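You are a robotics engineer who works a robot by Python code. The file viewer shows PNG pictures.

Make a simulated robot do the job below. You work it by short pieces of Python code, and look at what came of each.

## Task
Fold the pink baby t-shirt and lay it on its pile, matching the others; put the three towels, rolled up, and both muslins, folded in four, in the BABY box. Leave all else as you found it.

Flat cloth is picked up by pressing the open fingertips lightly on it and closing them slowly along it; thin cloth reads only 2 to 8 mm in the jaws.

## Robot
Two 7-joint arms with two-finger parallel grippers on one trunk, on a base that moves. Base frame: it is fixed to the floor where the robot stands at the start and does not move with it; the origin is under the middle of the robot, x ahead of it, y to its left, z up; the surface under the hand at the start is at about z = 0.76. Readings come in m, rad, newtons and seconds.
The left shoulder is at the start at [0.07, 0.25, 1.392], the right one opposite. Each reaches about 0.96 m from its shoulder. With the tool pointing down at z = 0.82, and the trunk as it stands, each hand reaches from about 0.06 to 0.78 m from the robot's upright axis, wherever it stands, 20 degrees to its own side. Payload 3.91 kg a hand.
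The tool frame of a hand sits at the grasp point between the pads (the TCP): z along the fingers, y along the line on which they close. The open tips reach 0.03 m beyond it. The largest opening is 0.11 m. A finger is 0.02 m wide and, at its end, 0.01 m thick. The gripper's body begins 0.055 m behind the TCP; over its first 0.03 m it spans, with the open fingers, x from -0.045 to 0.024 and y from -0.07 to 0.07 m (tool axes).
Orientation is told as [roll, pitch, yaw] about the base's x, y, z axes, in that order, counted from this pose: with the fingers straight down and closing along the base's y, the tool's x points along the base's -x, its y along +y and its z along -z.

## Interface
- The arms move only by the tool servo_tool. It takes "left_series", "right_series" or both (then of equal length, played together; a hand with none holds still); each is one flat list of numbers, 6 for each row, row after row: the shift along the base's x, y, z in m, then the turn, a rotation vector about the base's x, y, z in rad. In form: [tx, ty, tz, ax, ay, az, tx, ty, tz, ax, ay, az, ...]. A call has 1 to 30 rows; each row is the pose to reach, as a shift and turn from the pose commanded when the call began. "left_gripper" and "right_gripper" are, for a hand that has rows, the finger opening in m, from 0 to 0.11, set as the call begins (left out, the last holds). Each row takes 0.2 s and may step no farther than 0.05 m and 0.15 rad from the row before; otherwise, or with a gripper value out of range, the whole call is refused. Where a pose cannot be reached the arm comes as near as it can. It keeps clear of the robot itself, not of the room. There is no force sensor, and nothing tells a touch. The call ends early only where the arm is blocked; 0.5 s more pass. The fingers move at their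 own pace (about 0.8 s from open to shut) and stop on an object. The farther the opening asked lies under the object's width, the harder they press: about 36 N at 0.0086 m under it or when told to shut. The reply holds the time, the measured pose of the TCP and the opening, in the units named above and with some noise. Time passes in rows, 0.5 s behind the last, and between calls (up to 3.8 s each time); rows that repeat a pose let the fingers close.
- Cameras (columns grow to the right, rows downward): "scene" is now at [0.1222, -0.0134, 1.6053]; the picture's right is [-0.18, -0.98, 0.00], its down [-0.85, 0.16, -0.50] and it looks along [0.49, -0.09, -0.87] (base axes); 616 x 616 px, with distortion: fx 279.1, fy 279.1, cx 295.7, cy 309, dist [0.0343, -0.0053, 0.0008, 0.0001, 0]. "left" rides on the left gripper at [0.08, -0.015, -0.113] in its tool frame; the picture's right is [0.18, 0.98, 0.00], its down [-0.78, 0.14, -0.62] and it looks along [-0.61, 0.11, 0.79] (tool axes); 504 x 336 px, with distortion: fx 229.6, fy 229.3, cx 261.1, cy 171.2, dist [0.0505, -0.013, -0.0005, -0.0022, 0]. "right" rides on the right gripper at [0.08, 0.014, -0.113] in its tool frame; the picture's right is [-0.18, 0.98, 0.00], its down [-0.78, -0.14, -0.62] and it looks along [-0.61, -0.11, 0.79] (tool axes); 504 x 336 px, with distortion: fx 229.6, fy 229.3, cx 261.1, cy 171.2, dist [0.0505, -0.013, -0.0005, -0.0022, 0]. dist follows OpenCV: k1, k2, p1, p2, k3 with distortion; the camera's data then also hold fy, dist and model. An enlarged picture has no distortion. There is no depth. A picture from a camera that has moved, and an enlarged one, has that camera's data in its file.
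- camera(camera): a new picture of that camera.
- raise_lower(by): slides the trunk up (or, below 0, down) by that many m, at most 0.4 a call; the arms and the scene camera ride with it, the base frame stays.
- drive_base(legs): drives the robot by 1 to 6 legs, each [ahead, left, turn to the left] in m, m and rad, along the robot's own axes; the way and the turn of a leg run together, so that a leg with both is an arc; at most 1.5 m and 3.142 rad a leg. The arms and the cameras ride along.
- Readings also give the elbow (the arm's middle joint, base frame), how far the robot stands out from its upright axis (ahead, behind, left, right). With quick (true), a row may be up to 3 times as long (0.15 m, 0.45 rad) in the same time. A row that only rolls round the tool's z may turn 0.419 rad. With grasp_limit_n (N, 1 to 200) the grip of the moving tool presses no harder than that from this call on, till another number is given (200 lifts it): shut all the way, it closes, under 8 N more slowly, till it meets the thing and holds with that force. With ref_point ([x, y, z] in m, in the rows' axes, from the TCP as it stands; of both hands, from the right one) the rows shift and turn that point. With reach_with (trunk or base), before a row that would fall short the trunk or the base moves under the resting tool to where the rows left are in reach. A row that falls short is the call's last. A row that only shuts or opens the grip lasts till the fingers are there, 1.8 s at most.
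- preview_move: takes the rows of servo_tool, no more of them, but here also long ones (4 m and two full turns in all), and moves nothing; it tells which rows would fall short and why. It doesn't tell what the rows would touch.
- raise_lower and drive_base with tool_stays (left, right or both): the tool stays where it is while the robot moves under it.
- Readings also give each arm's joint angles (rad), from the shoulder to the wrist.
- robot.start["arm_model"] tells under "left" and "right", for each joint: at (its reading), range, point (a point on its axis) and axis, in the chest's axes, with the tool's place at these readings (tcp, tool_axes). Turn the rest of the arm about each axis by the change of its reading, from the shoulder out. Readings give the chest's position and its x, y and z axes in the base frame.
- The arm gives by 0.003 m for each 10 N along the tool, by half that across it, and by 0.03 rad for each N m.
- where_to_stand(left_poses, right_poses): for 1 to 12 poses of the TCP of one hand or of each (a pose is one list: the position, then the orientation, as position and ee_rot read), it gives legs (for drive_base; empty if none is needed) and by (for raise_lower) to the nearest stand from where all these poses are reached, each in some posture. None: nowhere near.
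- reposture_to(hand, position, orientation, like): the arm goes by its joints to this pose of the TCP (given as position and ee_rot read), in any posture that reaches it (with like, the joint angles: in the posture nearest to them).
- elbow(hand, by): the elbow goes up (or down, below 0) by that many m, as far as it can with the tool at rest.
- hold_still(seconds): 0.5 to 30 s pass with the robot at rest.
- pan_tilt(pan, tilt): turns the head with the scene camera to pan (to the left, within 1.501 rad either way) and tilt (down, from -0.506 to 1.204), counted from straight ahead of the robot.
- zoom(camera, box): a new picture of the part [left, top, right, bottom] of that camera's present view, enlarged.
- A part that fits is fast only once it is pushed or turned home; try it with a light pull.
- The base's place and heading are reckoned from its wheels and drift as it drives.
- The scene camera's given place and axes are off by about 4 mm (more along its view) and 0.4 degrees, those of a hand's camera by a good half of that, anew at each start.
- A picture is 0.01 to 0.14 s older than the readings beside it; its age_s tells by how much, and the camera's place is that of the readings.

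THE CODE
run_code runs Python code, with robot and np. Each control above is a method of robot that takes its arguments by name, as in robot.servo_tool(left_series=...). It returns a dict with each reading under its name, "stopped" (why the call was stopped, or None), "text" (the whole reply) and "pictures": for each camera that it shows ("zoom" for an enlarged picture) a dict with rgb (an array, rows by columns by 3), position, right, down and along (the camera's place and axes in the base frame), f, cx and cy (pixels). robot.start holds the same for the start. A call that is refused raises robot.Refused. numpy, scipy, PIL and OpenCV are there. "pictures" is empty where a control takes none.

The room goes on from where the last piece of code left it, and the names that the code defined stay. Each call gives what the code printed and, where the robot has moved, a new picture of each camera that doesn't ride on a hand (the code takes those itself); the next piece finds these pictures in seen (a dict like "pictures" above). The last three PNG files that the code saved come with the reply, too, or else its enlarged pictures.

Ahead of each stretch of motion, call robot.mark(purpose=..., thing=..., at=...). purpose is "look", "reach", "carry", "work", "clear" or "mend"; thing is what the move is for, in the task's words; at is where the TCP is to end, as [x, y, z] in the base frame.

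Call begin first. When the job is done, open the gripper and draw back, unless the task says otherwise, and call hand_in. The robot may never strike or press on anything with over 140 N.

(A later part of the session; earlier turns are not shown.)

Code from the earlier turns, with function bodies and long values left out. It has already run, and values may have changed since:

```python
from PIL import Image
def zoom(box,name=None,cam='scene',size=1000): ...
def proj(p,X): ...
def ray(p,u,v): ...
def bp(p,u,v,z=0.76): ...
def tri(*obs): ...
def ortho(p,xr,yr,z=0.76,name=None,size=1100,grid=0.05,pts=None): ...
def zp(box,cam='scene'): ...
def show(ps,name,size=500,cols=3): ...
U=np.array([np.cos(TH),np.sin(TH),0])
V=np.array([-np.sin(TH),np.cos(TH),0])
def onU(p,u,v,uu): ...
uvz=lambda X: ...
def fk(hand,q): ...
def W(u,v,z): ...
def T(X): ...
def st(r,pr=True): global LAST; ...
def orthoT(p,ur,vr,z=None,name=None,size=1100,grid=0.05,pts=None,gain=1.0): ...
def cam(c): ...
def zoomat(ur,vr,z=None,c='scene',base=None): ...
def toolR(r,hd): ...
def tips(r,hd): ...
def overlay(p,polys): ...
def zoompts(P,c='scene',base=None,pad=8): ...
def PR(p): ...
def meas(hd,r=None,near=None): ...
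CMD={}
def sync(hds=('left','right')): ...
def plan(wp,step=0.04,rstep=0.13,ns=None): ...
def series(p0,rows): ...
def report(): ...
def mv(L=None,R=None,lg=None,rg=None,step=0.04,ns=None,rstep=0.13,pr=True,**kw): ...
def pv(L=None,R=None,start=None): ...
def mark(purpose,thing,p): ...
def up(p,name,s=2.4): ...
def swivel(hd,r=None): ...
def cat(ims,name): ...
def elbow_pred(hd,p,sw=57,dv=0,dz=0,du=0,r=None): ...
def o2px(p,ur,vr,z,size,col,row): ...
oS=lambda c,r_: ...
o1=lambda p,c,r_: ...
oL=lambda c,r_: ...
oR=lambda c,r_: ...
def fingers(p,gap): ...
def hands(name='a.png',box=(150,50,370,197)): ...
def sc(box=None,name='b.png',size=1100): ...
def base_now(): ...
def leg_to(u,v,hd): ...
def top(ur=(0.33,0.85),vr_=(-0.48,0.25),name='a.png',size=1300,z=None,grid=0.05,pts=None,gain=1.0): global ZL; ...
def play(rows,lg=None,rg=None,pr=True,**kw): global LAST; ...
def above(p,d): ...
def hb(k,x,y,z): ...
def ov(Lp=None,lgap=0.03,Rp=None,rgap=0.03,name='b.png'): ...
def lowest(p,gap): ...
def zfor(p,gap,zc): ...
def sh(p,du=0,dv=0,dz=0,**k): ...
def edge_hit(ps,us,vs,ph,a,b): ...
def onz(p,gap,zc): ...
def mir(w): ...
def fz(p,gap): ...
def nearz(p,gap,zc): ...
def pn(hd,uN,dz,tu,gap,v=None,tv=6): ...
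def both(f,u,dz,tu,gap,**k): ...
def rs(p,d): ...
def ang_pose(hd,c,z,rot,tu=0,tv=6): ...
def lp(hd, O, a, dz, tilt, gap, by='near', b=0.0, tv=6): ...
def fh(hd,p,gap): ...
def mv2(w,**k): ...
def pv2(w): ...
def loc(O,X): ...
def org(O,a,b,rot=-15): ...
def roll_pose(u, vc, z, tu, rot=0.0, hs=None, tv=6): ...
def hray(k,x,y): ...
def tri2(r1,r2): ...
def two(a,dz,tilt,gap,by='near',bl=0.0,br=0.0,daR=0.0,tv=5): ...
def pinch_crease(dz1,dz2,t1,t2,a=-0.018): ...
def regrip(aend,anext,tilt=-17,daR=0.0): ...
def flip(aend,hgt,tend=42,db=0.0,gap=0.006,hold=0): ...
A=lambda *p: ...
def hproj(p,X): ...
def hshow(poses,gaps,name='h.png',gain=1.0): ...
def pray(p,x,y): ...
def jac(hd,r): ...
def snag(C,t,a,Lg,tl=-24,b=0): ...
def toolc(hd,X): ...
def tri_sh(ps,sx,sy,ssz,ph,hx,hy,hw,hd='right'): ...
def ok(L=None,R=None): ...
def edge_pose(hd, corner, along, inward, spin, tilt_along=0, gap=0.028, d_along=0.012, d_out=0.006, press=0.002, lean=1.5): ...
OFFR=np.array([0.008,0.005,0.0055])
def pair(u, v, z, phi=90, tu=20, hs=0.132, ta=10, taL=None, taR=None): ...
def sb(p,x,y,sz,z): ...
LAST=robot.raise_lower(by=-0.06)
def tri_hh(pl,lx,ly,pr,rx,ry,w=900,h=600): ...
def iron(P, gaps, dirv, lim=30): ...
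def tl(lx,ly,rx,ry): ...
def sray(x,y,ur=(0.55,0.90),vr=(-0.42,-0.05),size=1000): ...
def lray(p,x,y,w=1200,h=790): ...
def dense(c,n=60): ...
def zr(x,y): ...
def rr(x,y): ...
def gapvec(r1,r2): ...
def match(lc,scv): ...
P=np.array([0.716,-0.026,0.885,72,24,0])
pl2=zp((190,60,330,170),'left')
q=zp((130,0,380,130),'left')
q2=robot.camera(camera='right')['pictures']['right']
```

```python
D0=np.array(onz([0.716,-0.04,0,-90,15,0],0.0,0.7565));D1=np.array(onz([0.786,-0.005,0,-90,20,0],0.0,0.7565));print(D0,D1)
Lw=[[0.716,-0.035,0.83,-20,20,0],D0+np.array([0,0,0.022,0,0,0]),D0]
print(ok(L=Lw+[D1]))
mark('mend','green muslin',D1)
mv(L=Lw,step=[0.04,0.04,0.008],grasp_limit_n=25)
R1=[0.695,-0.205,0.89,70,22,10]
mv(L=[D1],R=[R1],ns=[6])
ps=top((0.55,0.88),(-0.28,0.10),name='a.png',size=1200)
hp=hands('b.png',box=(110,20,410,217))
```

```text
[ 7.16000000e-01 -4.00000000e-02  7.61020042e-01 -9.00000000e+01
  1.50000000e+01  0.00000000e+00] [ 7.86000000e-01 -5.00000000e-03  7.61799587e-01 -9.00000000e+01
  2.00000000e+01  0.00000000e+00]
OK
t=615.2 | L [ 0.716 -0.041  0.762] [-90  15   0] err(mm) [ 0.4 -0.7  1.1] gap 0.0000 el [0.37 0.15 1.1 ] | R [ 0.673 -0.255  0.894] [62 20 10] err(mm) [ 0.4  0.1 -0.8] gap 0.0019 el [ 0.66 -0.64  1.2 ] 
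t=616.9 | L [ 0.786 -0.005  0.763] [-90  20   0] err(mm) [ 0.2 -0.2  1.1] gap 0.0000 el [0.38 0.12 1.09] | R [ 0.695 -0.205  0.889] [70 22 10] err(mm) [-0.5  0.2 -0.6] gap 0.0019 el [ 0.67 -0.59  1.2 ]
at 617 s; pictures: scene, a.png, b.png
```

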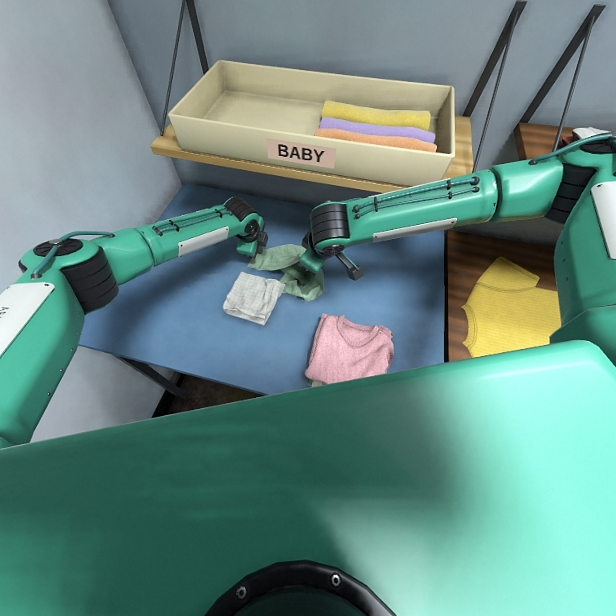

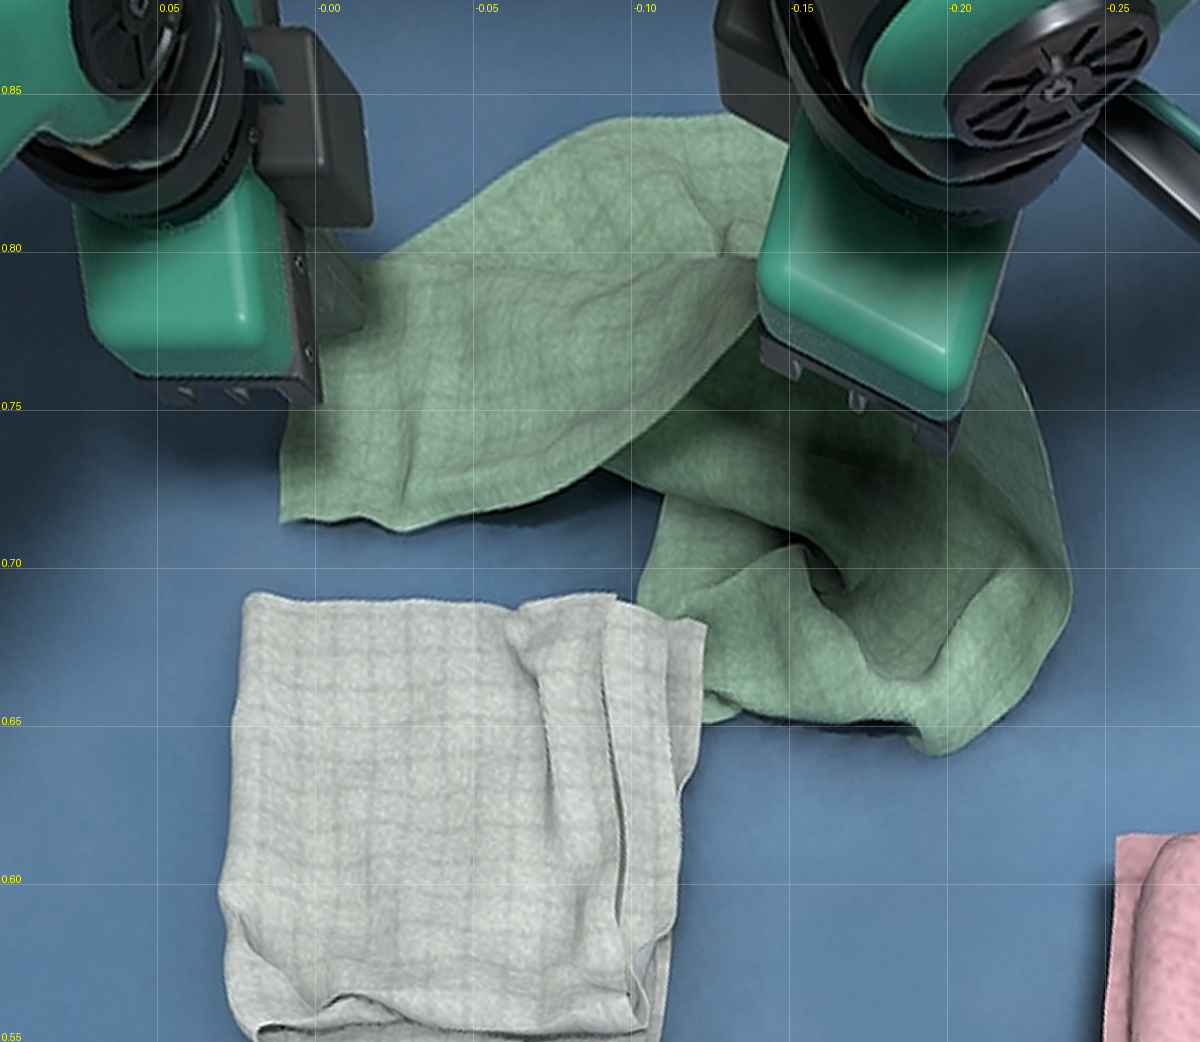

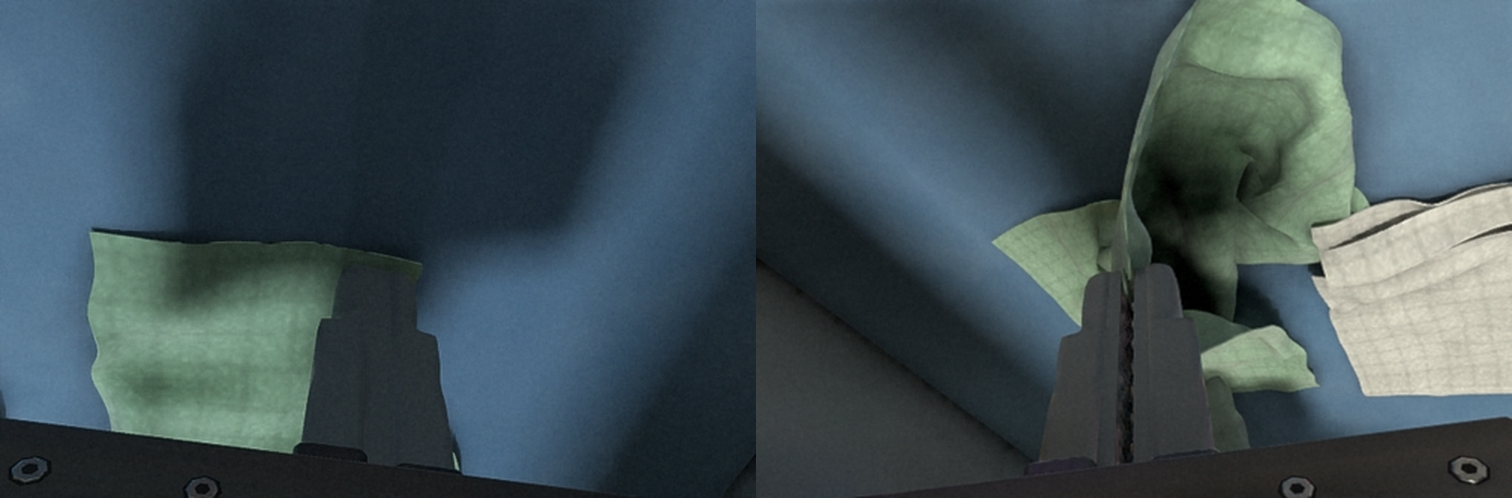

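```python
k=hb(0,91,232,0.760);print(k)
PL=edge_pose('left',(k[0]*0.5+0.357,k[1]*0.5+0.0055),(0,-1),(1,0),-90,tilt_along=0,gap=0.028,d_along=0.011,d_out=0.006);print(PL)
Lw=[sh(D1,-0.008,0,0.016),PL+np.array([0.004,0,0.016,0,3,0]),PL]
print(ok(L=Lw))
mark('reach','green muslin',PL)
mv(L=Lw[:1],ns=[1])
mv(L=Lw[1:],lg=0.028,step=[0.03,0.006])
pl2=zp((200,70,320,150),'left'); Image.fromarray(np.clip(pl2['rgb']*1.5,0,255).astype(np.uint8)).resize((900,593),Image.LANCZOS).save('b.png')
```

```text
[0.71725088 0.01409081 0.76      ]
[ 7.23625442e-01  1.54540314e-03  7.58127561e-01 -9.00000000e+01
  1.50000000e+00  0.00000000e+00]
OK
t=618.0 | L [ 0.779 -0.004  0.777] [-90  20   0] err(mm) [ 0.8  0.7 -1. ] gap 0.0000 el [0.38 0.14 1.11] | R [ 0.695 -0.204  0.889] [70 22 10] err(mm) [ 0.3  1.3 -0.6] gap 0.0019 el [ 0.67 -0.59  1.2 ] 
t=619.7 | L [0.724 0.002 0.759] [-90   1   0] err(mm) [0.1 0.4 1.1] gap 0.0281 el [0.39 0.12 1.1 ] | R [ 0.695 -0.204  0.889] [70 22 10] err(mm) [-0.2  0.7 -0.6] gap 0.0019 el [ 0.67 -0.59  1.2 ]
at 620 s; pictures: scene, b.png
```

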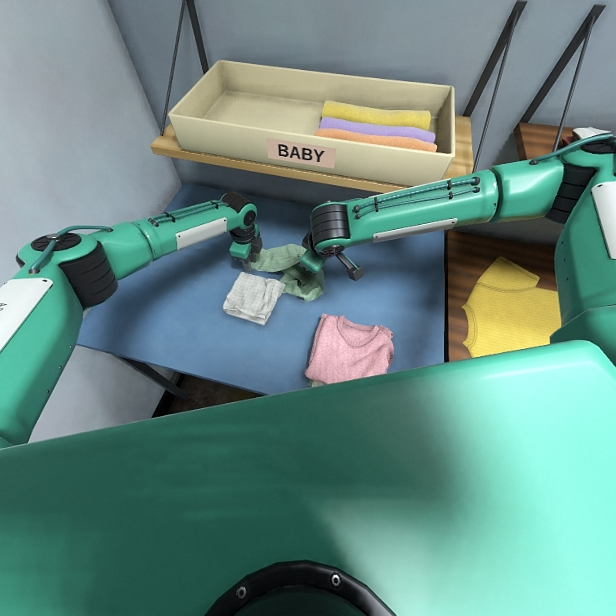

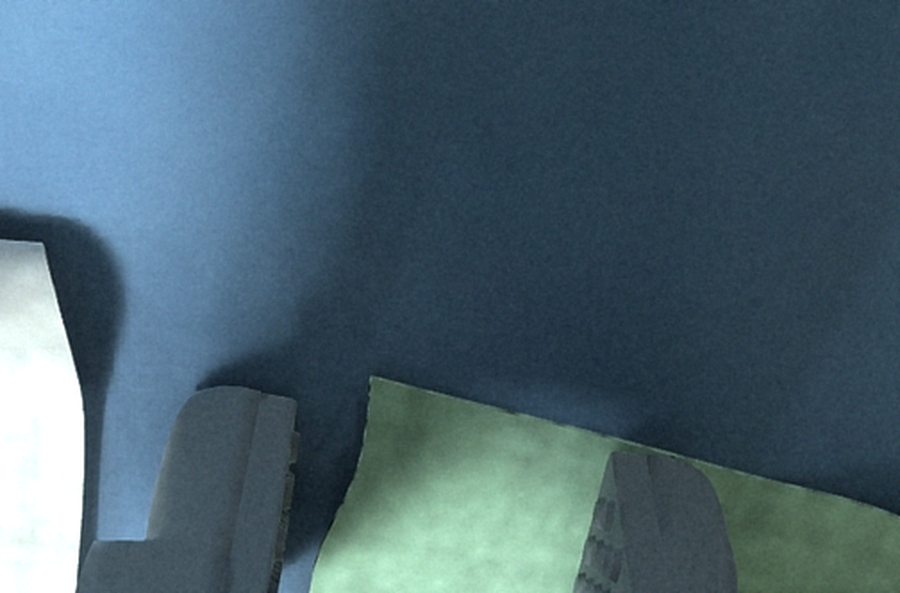

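```python
mv(L=[sh(PL,0,0,-0.001)],lg=0.0,ns=[5],grasp_limit_n=25)
g=LAST['left_finger_gap'];print(g)
if g>0.0008:
    a=(np.array([0.712,0.03,0.83,-90,16,3]),np.array([0.694,-0.195,0.90,75,23,10]))
    b=pair(0.675,-0.036,0.985,tu=28,hs=0.128,ta=10)
    print(ok(L=[a[0],b[0]],R=[a[1],b[1]]),elbow_pred('left',b[0],88),elbow_pred('right',b[1],88))
    mark('work','green muslin',b[1])
    mv2([a,b])
    hp=hands('a.png',box=(110,20,410,217))
    z2=sc([185,205,345,345],'b.png',1200)
```

```text
t=621.6 | L [0.725 0.002 0.76 ] [-90   1   0] err(mm) [1.  0.1 2.4] gap 0.0022 el [0.39 0.12 1.1 ] | R [ 0.695 -0.205  0.889] [70 22 10] err(mm) [-0.   0.5 -0.7] gap 0.0019 el [ 0.67 -0.59  1.2 ] 
0.0022
OK (array([0.27 , 0.268, 1.191]), np.float64(0.531), np.float64(1.24)) (array([ 0.679, -0.552,  1.192]), np.float64(0.445), np.float64(1.5))
t=624.2 | L [0.675 0.093 0.984] [-90  28  10] err(mm) [-0.4  0.7 -0.8] gap 0.0022 el [0.27 0.27 1.23] | R [ 0.683 -0.158  0.99 ] [90 28 10] err(mm) [-0.4  0.7 -0.4] gap 0.0019 el [ 0.68 -0.54  1.27]
at 625 s; pictures: scene, a.png, b.png
```

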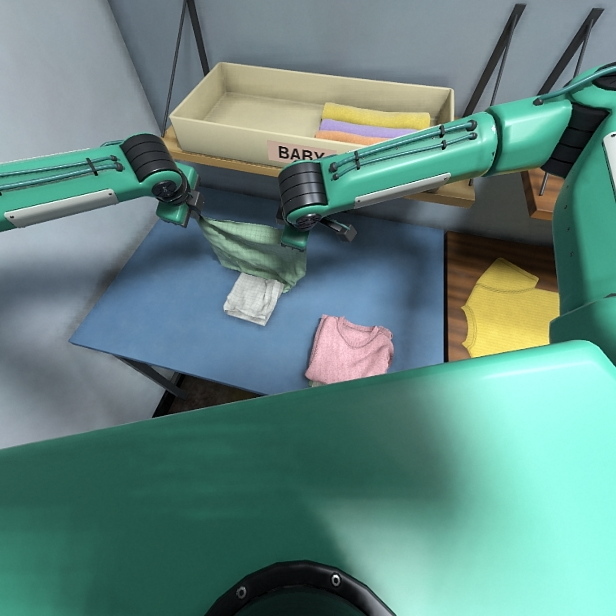

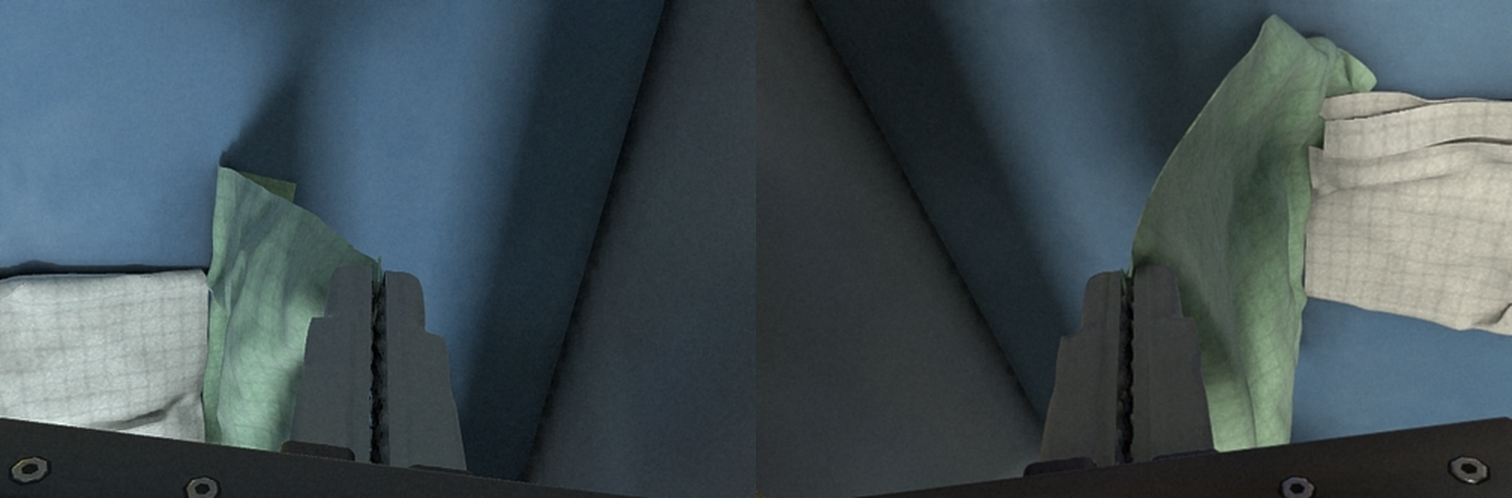

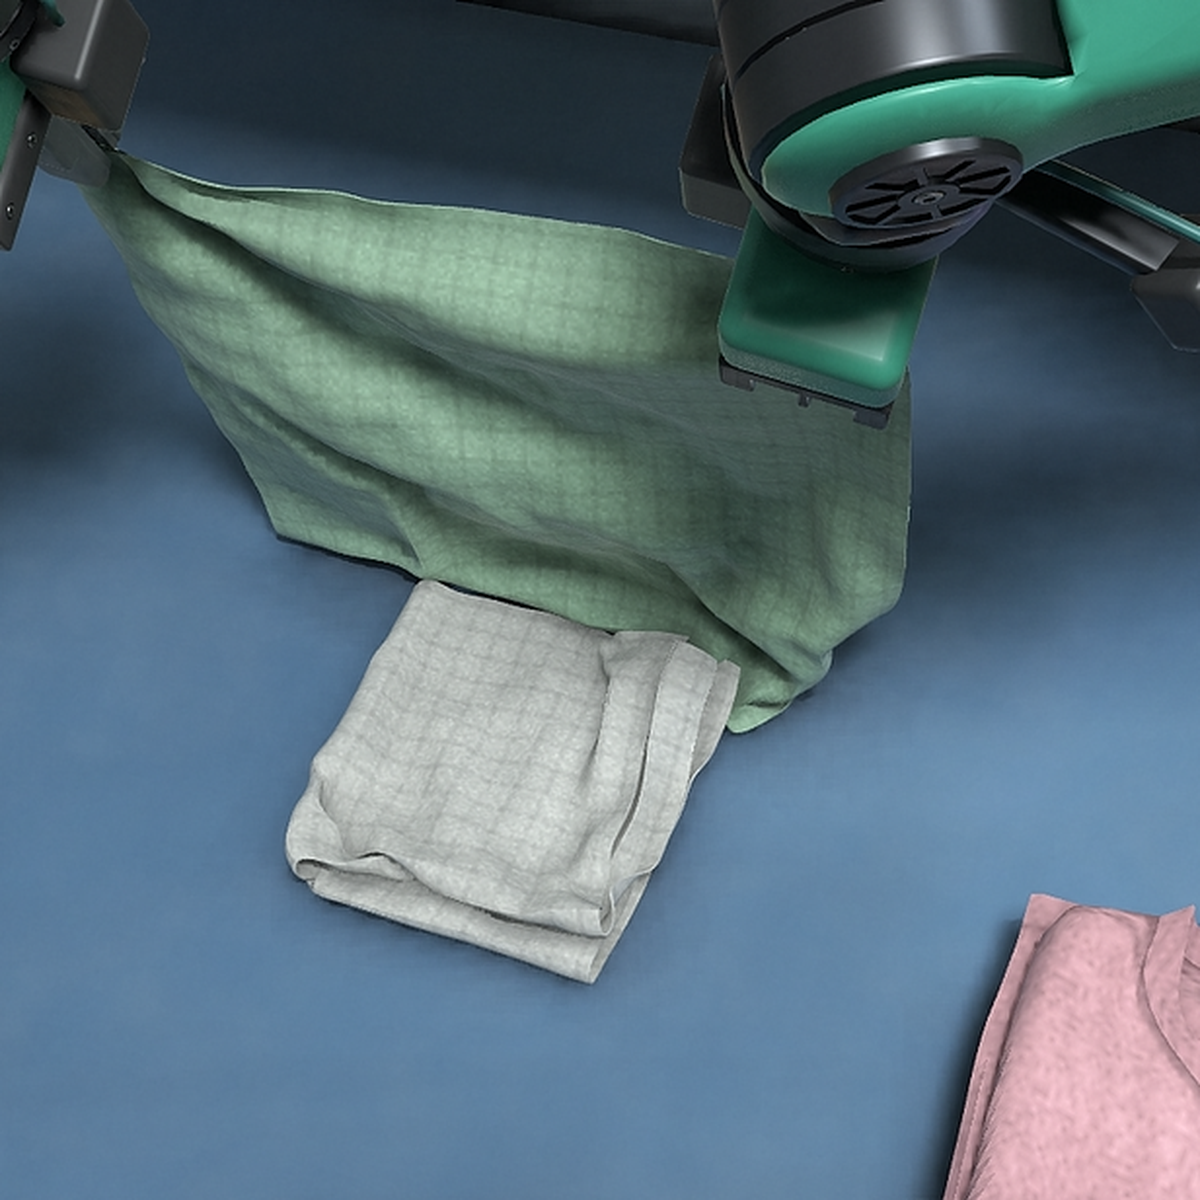

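```python
b=pair(0.668,-0.036,1.04,tu=32,hs=0.131,ta=10)
print(ok(L=[b[0]],R=[b[1]]),elbow_pred('left',b[0],88),elbow_pred('right',b[1],88))
mv2([b],step=0.015)
hp=hands('a.png',box=(170,40,350,160))
z2=sc([185,205,345,345],'b.png',1200)
z3=sc([260,265,310,315],'c.png',900)
```

```text
OK (array([0.256, 0.28 , 1.218]), np.float64(0.509), np.float64(1.25)) (array([ 0.682, -0.548,  1.22 ]), np.float64(0.425), np.float64(1.6))
t=626.2 | L [0.669 0.095 1.039] [-90  32  10] err(mm) [ 0.7  0.1 -1. ] gap 0.0022 el [0.25 0.28 1.25] | R [ 0.676 -0.161  1.045] [90 32 10] err(mm) [ 0.1  0.5 -0.9] gap 0.0019 el [ 0.68 -0.54  1.3 ]
at 628 s; pictures: scene, a.png, b.png, c.png
```

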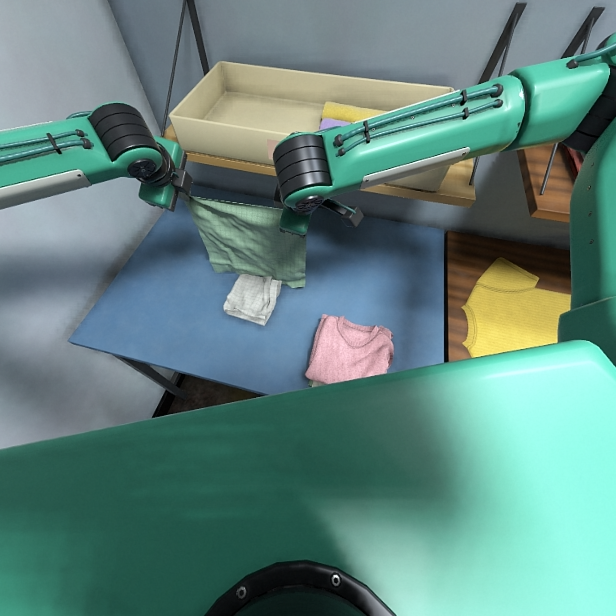

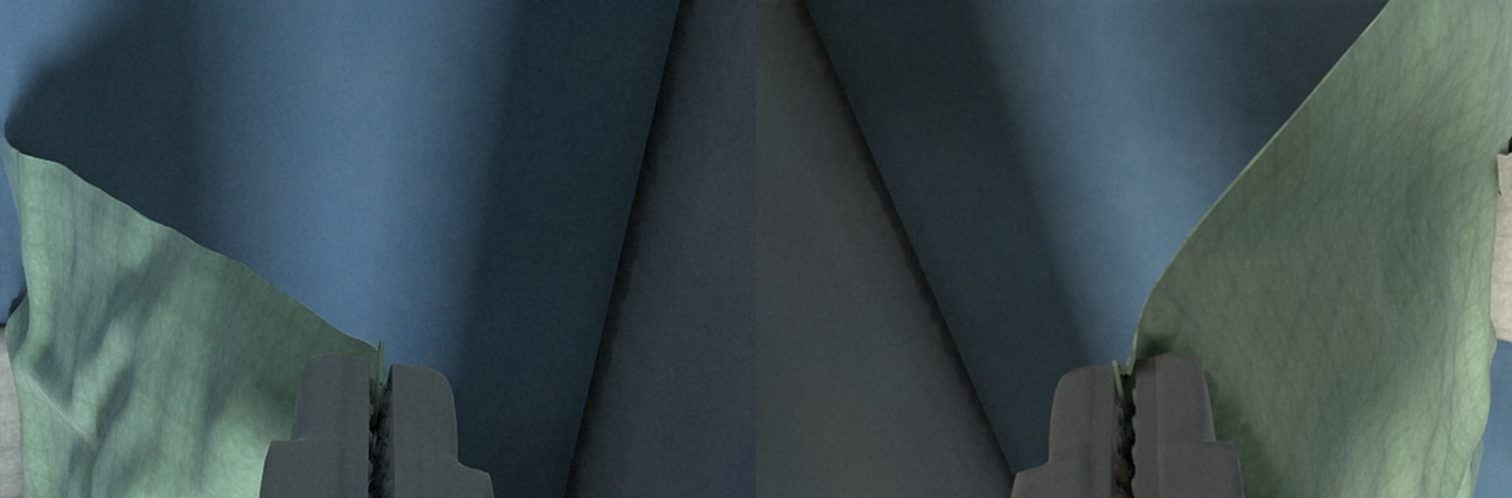

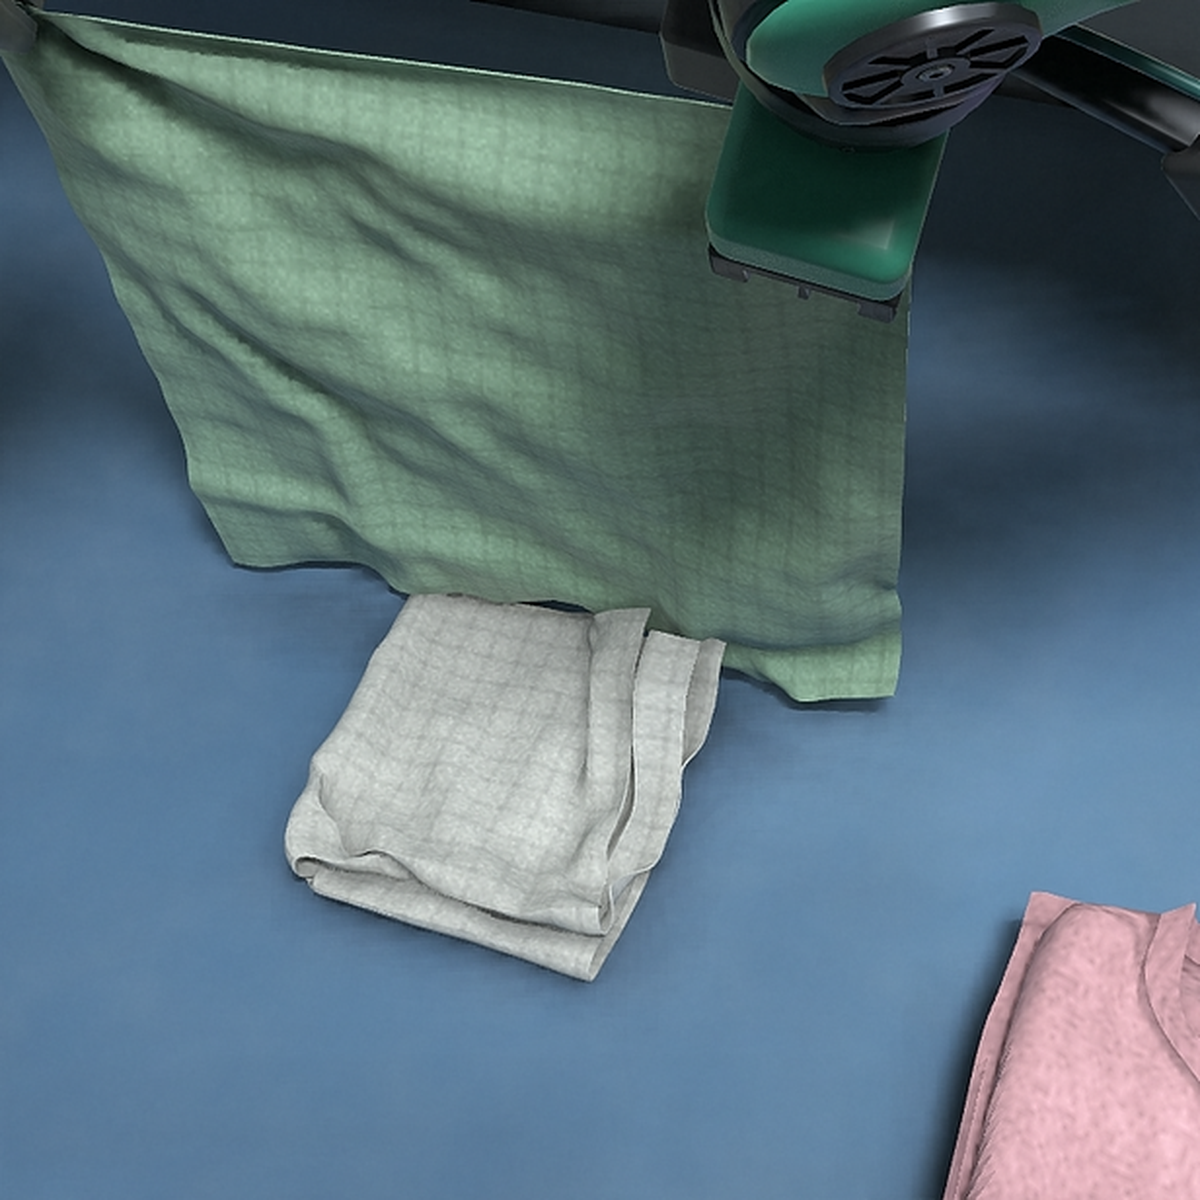

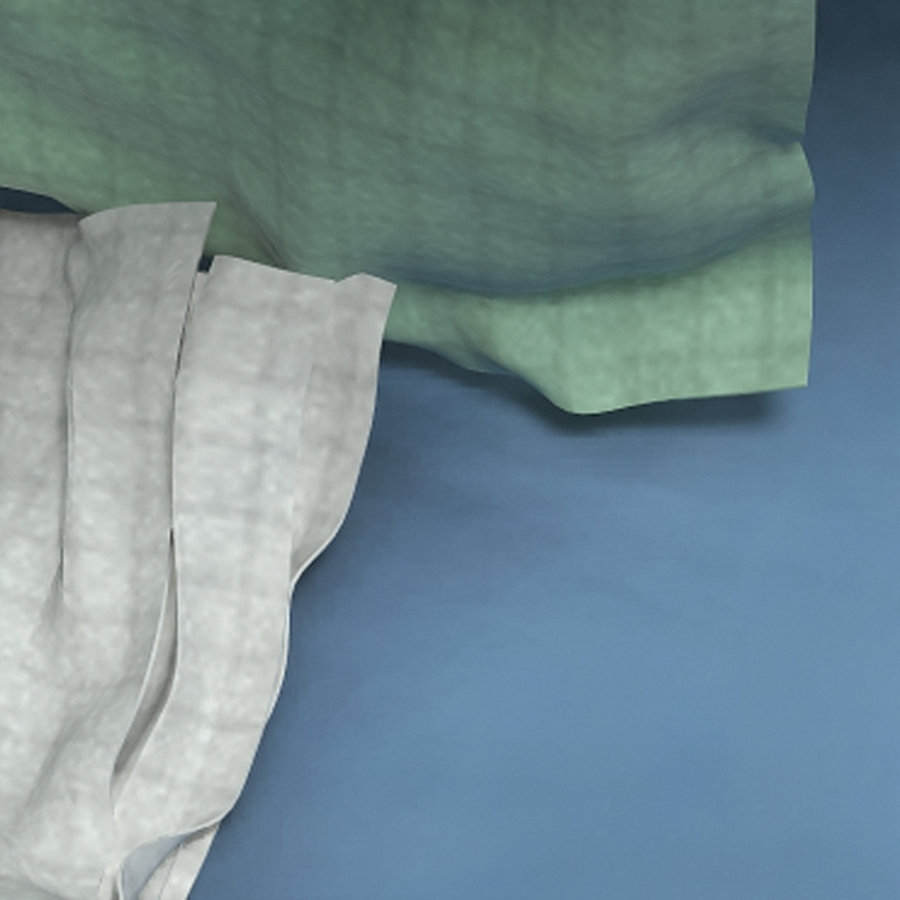

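```python
ql=zp((140,40,230,130),'left');qr=zp((290,0,400,90),'right')
cat([Image.fromarray(np.clip(p['rgb']*1.3,0,255).astype(np.uint8)).resize((756,498),Image.LANCZOS) for p in (ql,qr)],'a.png')
fl=robot.camera(camera='left')['pictures']['left'];fr=robot.camera(camera='right')['pictures']['right']
cat([Image.fromarray(p['rgb']).resize((756,504),Image.LANCZOS) for p in (fl,fr)],'b.png')
```

```text
at 628 s; pictures: a.png, b.png
```

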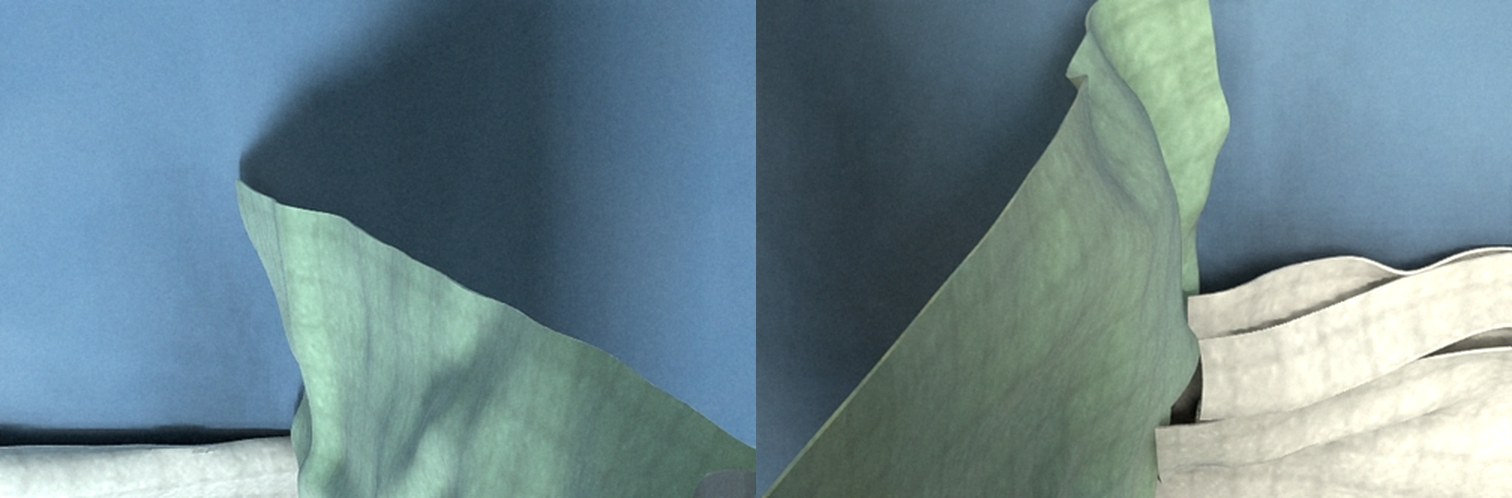

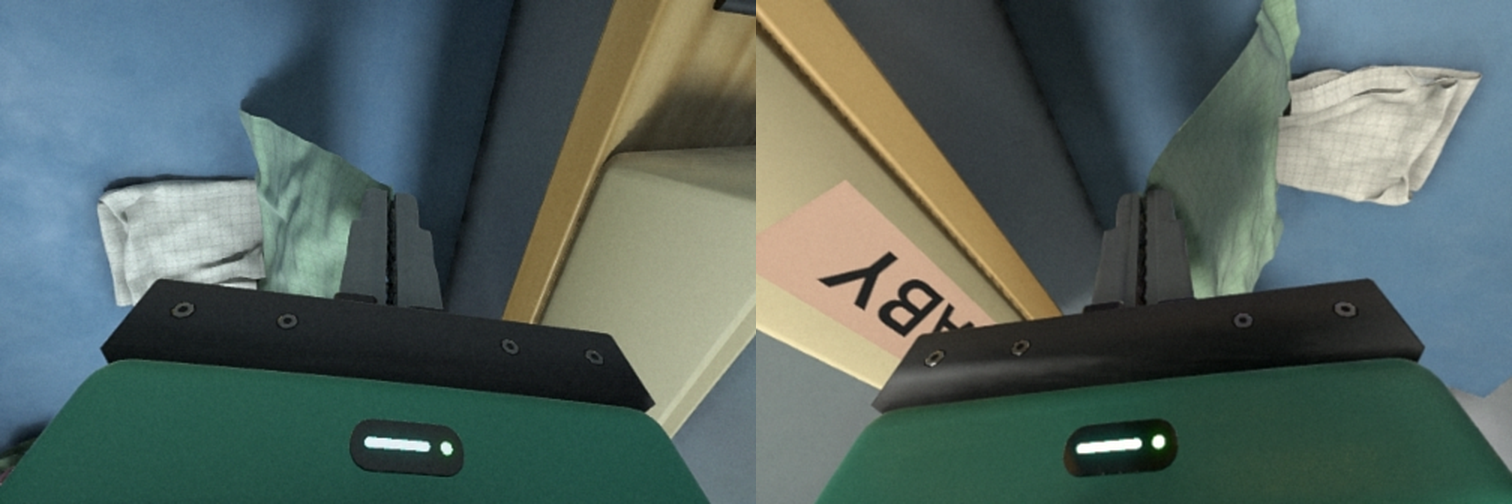

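```python
def sr(p,x,y,sz): return pray(p,x*616/sz,y*616/sz)
def rr2(p,x,y):
    o,d=lray(p,x,y,756,498);return o-OFFR,d
print('K1',tri2(sr(z2,237,565,1200),lray(ql,238,181,756,498)))
print('kinkL',tri2(sr(z2,189,484,1200),lray(ql,342,216,756,498)))
print('bump',tri2(sr(z3,578,413,900),rr2(qr,1229-756,125)))
print('kinkR',tri2(sr(z3,801,143,900),rr2(qr,1087-756,80)))
print('bend',tri2(sr(z3,811,235,900),rr2(qr,1087-756,20)))
print('wB',tri2(sr(z3,396,285,900),rr2(qr,1189-756,296)))
print('wtop',tri2(sr(z3,215,202,900),rr2(qr,1156-756,427)))
print('K0 at z',[sb(z3,808,386,900,z) for z in (0.757,0.765,0.775)])
print('white far-left',sb(z2,415,597,1200,0.765),'near', sb(z2,593,980,1200,0.757),sb(z2,288,845,1200,0.765))
```

```text
K1 (array([0.6694, 0.0949, 0.7601]), 0.0063)
kinkL (array([0.6759, 0.0989, 0.8105]), 0.0087)
bump (array([ 0.6688, -0.1459,  0.7689]), 0.0064)
kinkR (array([ 0.6813, -0.1786,  0.8366]), 0.0058)
bend (array([ 0.6953, -0.1775,  0.7944]), 0.0063)
wB (array([ 0.669 , -0.1164,  0.7935]), 0.0059)
wtop (array([ 0.6732, -0.0851,  0.7994]), 0.0064)
K0 at z [array([ 0.6904, -0.182 ,  0.757 ]), array([ 0.685 , -0.1831,  0.765 ]), array([ 0.6783, -0.1846,  0.775 ])]
white far-left [0.6738 0.0154 0.765 ] near [ 0.5334 -0.1075  0.757 ] [0.5526 0.0192 0.765 ]
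at 628 s; pictures: none, as the robot has not moved
```

```python
w=[pair(0.640,-0.038,1.024,tu=28,hs=0.131,ta=10),pair(0.585,-0.040,0.972,tu=20,hs=0.131,ta=10)]
print(ok(L=[a for a,b in w],R=[b for a,b in w]),elbow_pred('left',w[-1][0],88),elbow_pred('right',w[-1][1],88))
mark('work','green muslin',w[-1][1])
mv2(w,step=0.022)
fl=robot.camera(camera='left')['pictures']['left'];fr=robot.camera(camera='right')['pictures']['right']
cat([Image.fromarray(p['rgb']).resize((756,504),Image.LANCZOS) for p in (fl,fr)],'a.png')
z2=sc([185,205,345,345],'b.png',1200)
hp=hands('c.png',box=(130,0,400,178))
```

```text
OK (array([0.227, 0.292, 1.19 ]), np.float64(0.47), np.float64(1.38)) (array([ 0.68 , -0.536,  1.192]), np.float64(0.398), np.float64(1.53))
t=630.1 | L [0.586 0.091 0.971] [-90  20  10] err(mm) [ 0.8  0.1 -1.2] gap 0.0022 el [0.23 0.29 1.23] | R [ 0.594 -0.166  0.976] [90 20 10] err(mm) [ 1.   0.4 -1.3] gap 0.0019 el [ 0.68 -0.53  1.26]
at 630 s; pictures: scene, a.png, b.png, c.png
```

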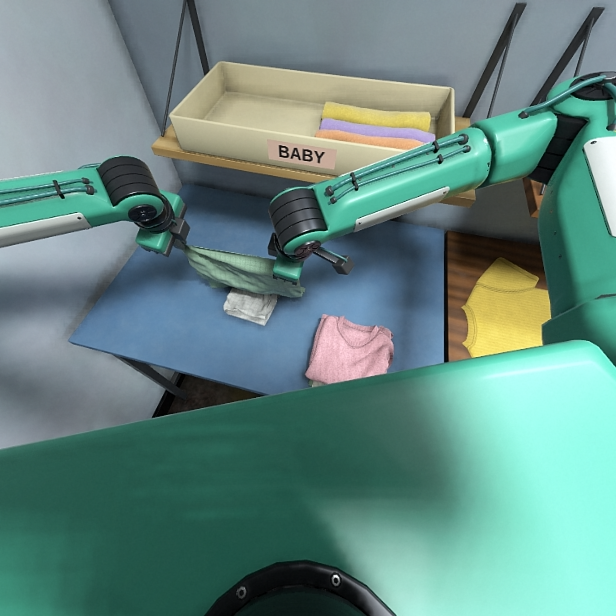

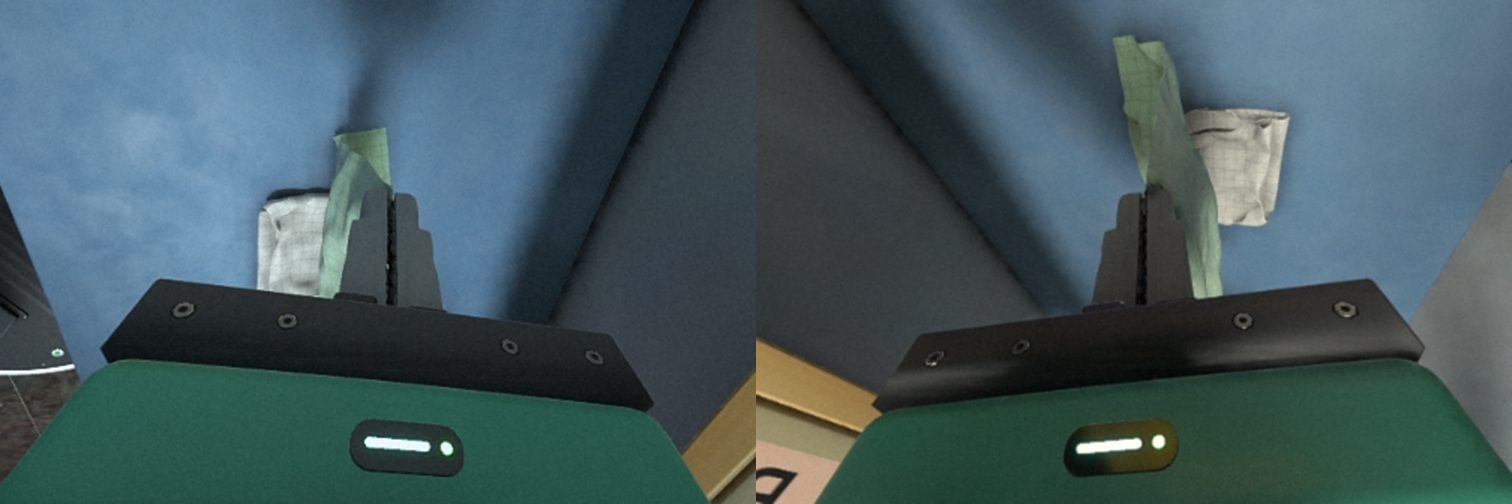

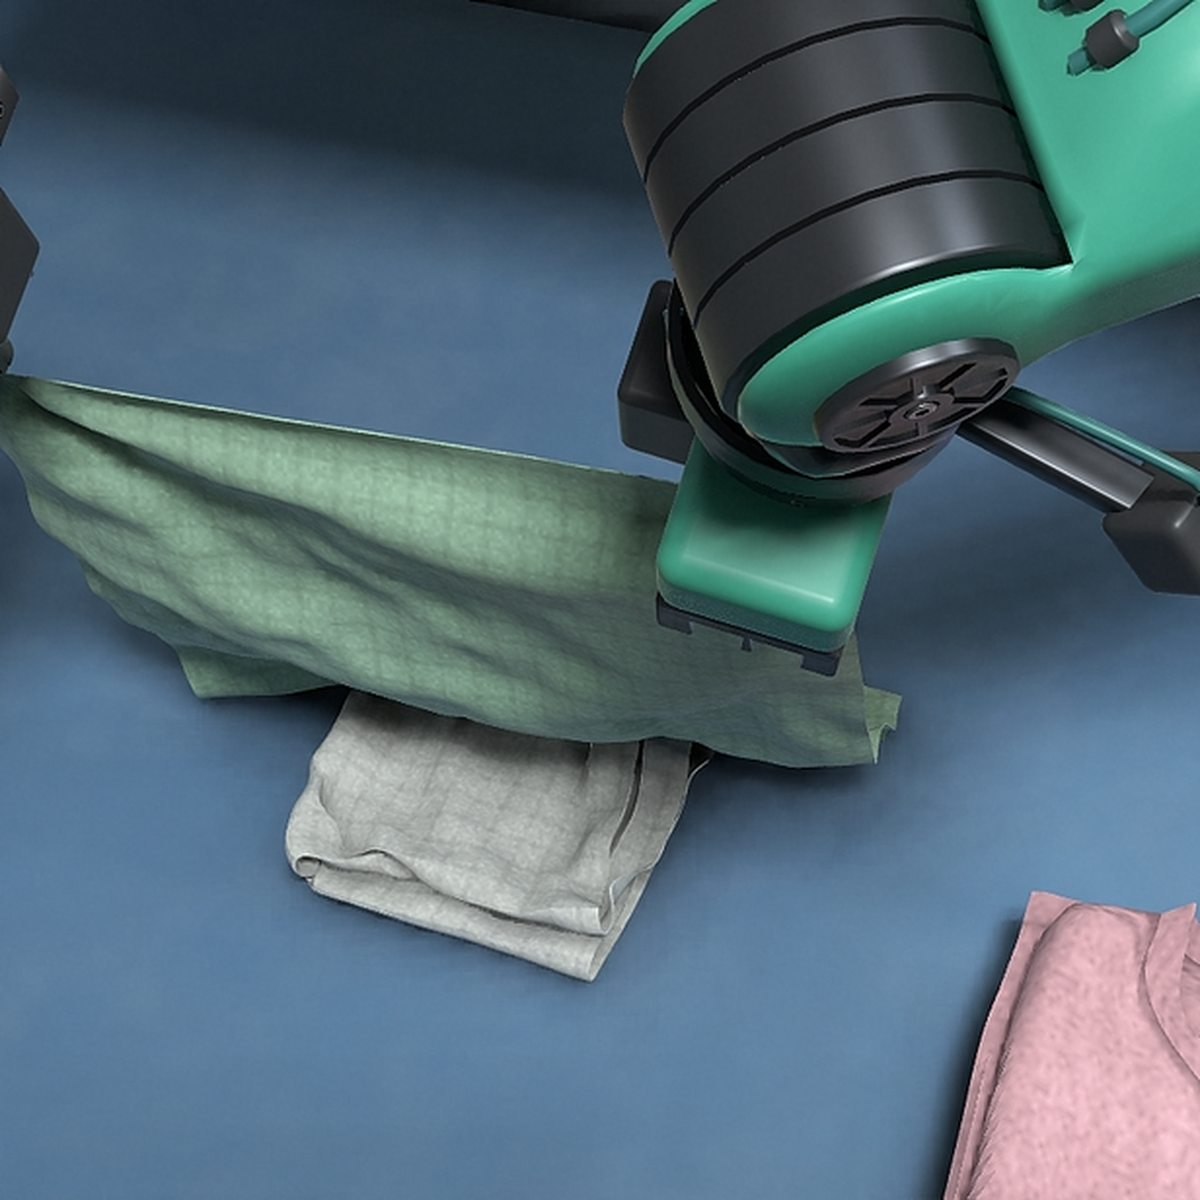

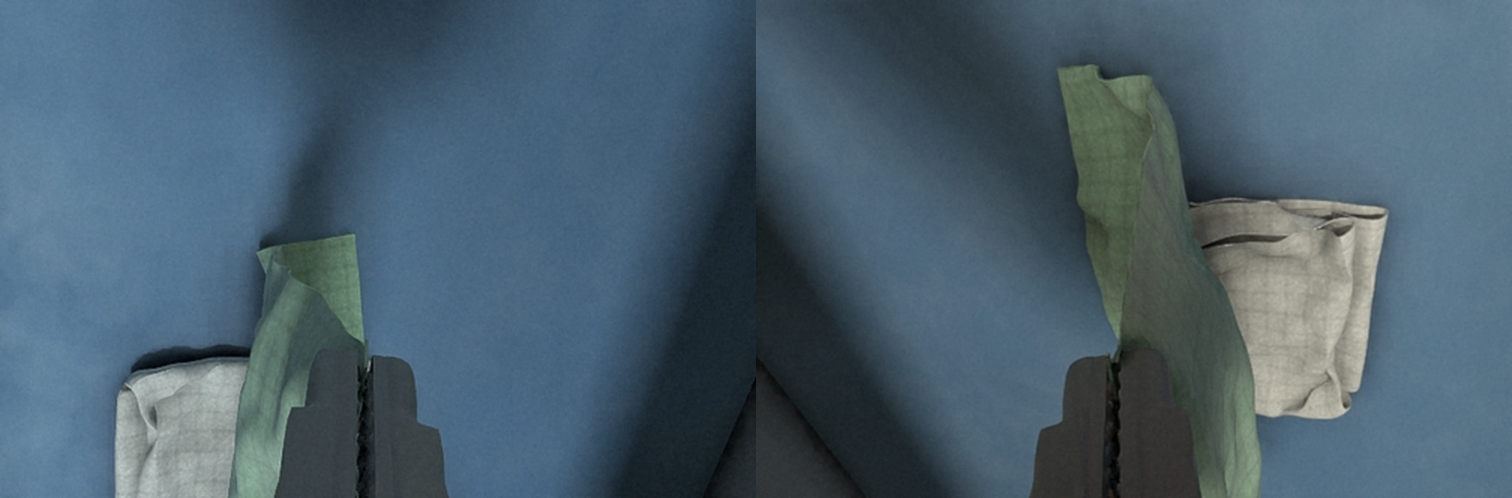

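```python
print('K1',hb(0,355,234,0.759),'foldL',hb(0,258,250,0.762),'hemL',hb(0,366,345,0.762))
print('K0',hb(1,1058,68,0.764)-OFFR,'hem',hb(1,1078,200,0.768)-OFFR,hb(1,1105,310,0.772)-OFFR,'foldR',hb(1,1150,76,0.775)-OFFR, sb(z2,902,696,1200,0.757))
def dual(name='a.png',ur=(0.48,0.74),vr=(-0.24,0.16),box=(110,0,410,197),z=0.766,gain=1.2):
    a=zp(box,'left');b=zp(box,'right')
    I1,_=orthoT(a,ur,vr,z=z,size=900,gain=gain)
    b2=dict(b);b2['position']=np.array(b['position'])-(OFFR[0]*U+OFFR[1]*V+np.array([0,0,OFFR[2]]))
    I2,_=orthoT(b2,ur,vr,z=z,size=900,gain=gain)
    im=Image.new('RGB',(I1.width,I1.height*2));im.paste(I1,(0,0));im.paste(I2,(0,I1.height));im.save(name)
dual(z=0.762)
```

```text
K1 [0.66210485 0.09644828 0.759     ] foldL [0.60834416 0.08447641 0.762     ] hemL [0.67711612 0.03498036 0.762     ]
K0 [ 0.68725712 -0.18001057  0.7585    ] hem [ 0.69310444 -0.11606595  0.7625    ] [ 0.69253264 -0.04631766  0.7665    ] foldR [ 0.63774406 -0.17513804  0.7695    ] [ 0.6855 -0.1847  0.757 ]
at 630 s; pictures: a.png
```

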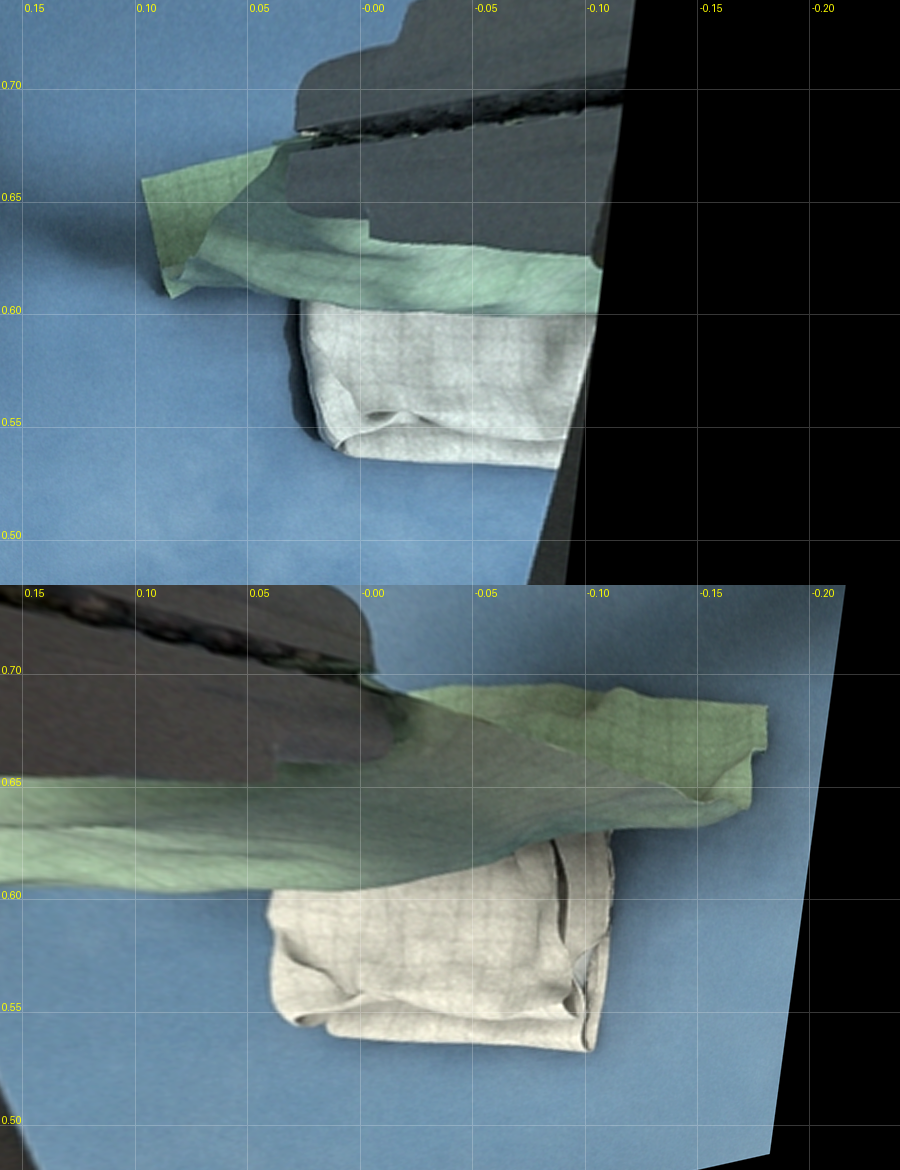

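```python
def gp(du,z,tu,zl=0,ta=10):
    l=np.array([0.664+du,0.087,z+zl,-85,tu,ta]);r=np.array([0.687+du,-0.174,z,95,tu,ta]);r[:3]+=OFFR
    return l,r
def gpp(du,z,tu,ta=10):
    l,r=gp(du,z,tu,ta=ta);return l,r
w=[gp(-0.125,0.93,12),gp(-0.152,0.897,6),gp(-0.105,0.877,2),gp(-0.05,0.832,-4),gp(-0.017,0.790,-10)]
for a,b in w:print(np.round(a,3),np.round(b,3),elbow_pred('left',a,88),elbow_pred('right',b,88),np.linalg.norm(a[:2]-b[:2]+OFFR[:2]))
print(ok(L=[a for a,b in w],R=[b for a,b in w]))
```

```text
[  0.539   0.087   0.93  -85.     12.     10.   ] [ 0.57  -0.169  0.936 95.    12.    10.   ] (array([0.217, 0.293, 1.172]), np.float64(0.459), np.float64(1.45)) (array([ 0.677, -0.543,  1.173]), np.float64(0.405), np.float64(1.43)) 0.26201145013147803
[  0.512   0.087   0.897 -85.      6.     10.   ] [ 0.543 -0.169  0.902 95.     6.    10.   ] (array([0.213, 0.292, 1.155]), np.float64(0.462), np.float64(1.49)) (array([ 0.674, -0.541,  1.156]), np.float64(0.41), np.float64(1.35)) 0.26201145013147803
[  0.559   0.087   0.877 -85.      2.     10.   ] [ 0.59  -0.169  0.882 95.     2.    10.   ] (array([0.258, 0.268, 1.148]), np.float64(0.525), np.float64(1.5)) (array([ 0.671, -0.563,  1.148]), np.float64(0.454), np.float64(1.27)) 0.26201145013147803
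[  0.614   0.087   0.832 -85.     -4.     10.   ] [ 0.645 -0.169  0.837 95.    -4.    10.   ] (array([0.312, 0.223, 1.127]), np.float64(0.61), np.float64(1.5)) (array([ 0.664, -0.57 ,  1.126]), np.float64(0.523), np.float64(1.19)) 0.26201145013147803
[  0.647   0.087   0.79  -85.    -10.     10.   ] [  0.678  -0.169   0.796  95.    -10.     10.   ] (array([0.352, 0.174, 1.106]), np.float64(0.676), np.float64(1.51)) (array([ 0.659, -0.559,  1.105]), np.float64(0.581), np.float64(1.16)) 0.26201145013147803
OK
at 630 s; pictures: scene
```

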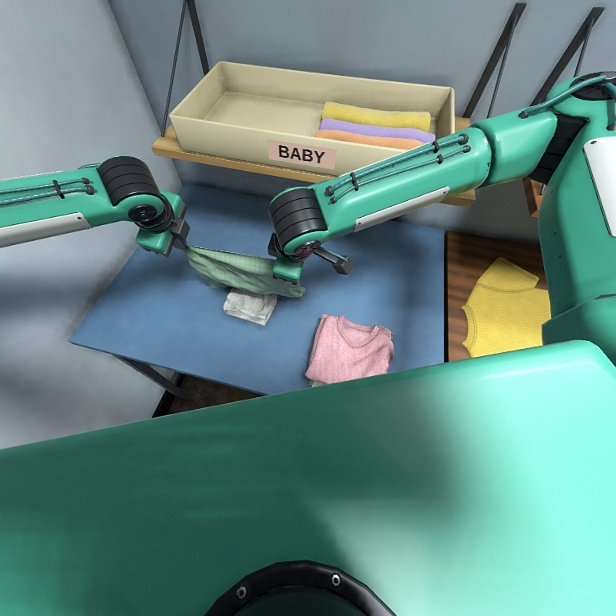

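```python
w[-1]=gp(-0.019,0.792,-7)
mark('work','green muslin',w[-1][1])
mv2(w,step=0.025)
hp=hands('a.png',box=(130,20,400,198))
ps=top((0.46,0.76),(-0.26,0.17),name='b.png',size=1300,z=0.765)
```

```text
t=633.6 | L [0.646 0.087 0.791] [-85  -7  10] err(mm) [ 0.9  0.  -1.5] gap 0.0022 el [0.35 0.19 1.14] | R [ 0.676 -0.169  0.797] [95 -7 10] err(mm) [ 0.3 -0.3 -0.8] gap 0.0019 el [ 0.67 -0.55  1.15]
at 634 s; pictures: scene, a.png, b.png
```

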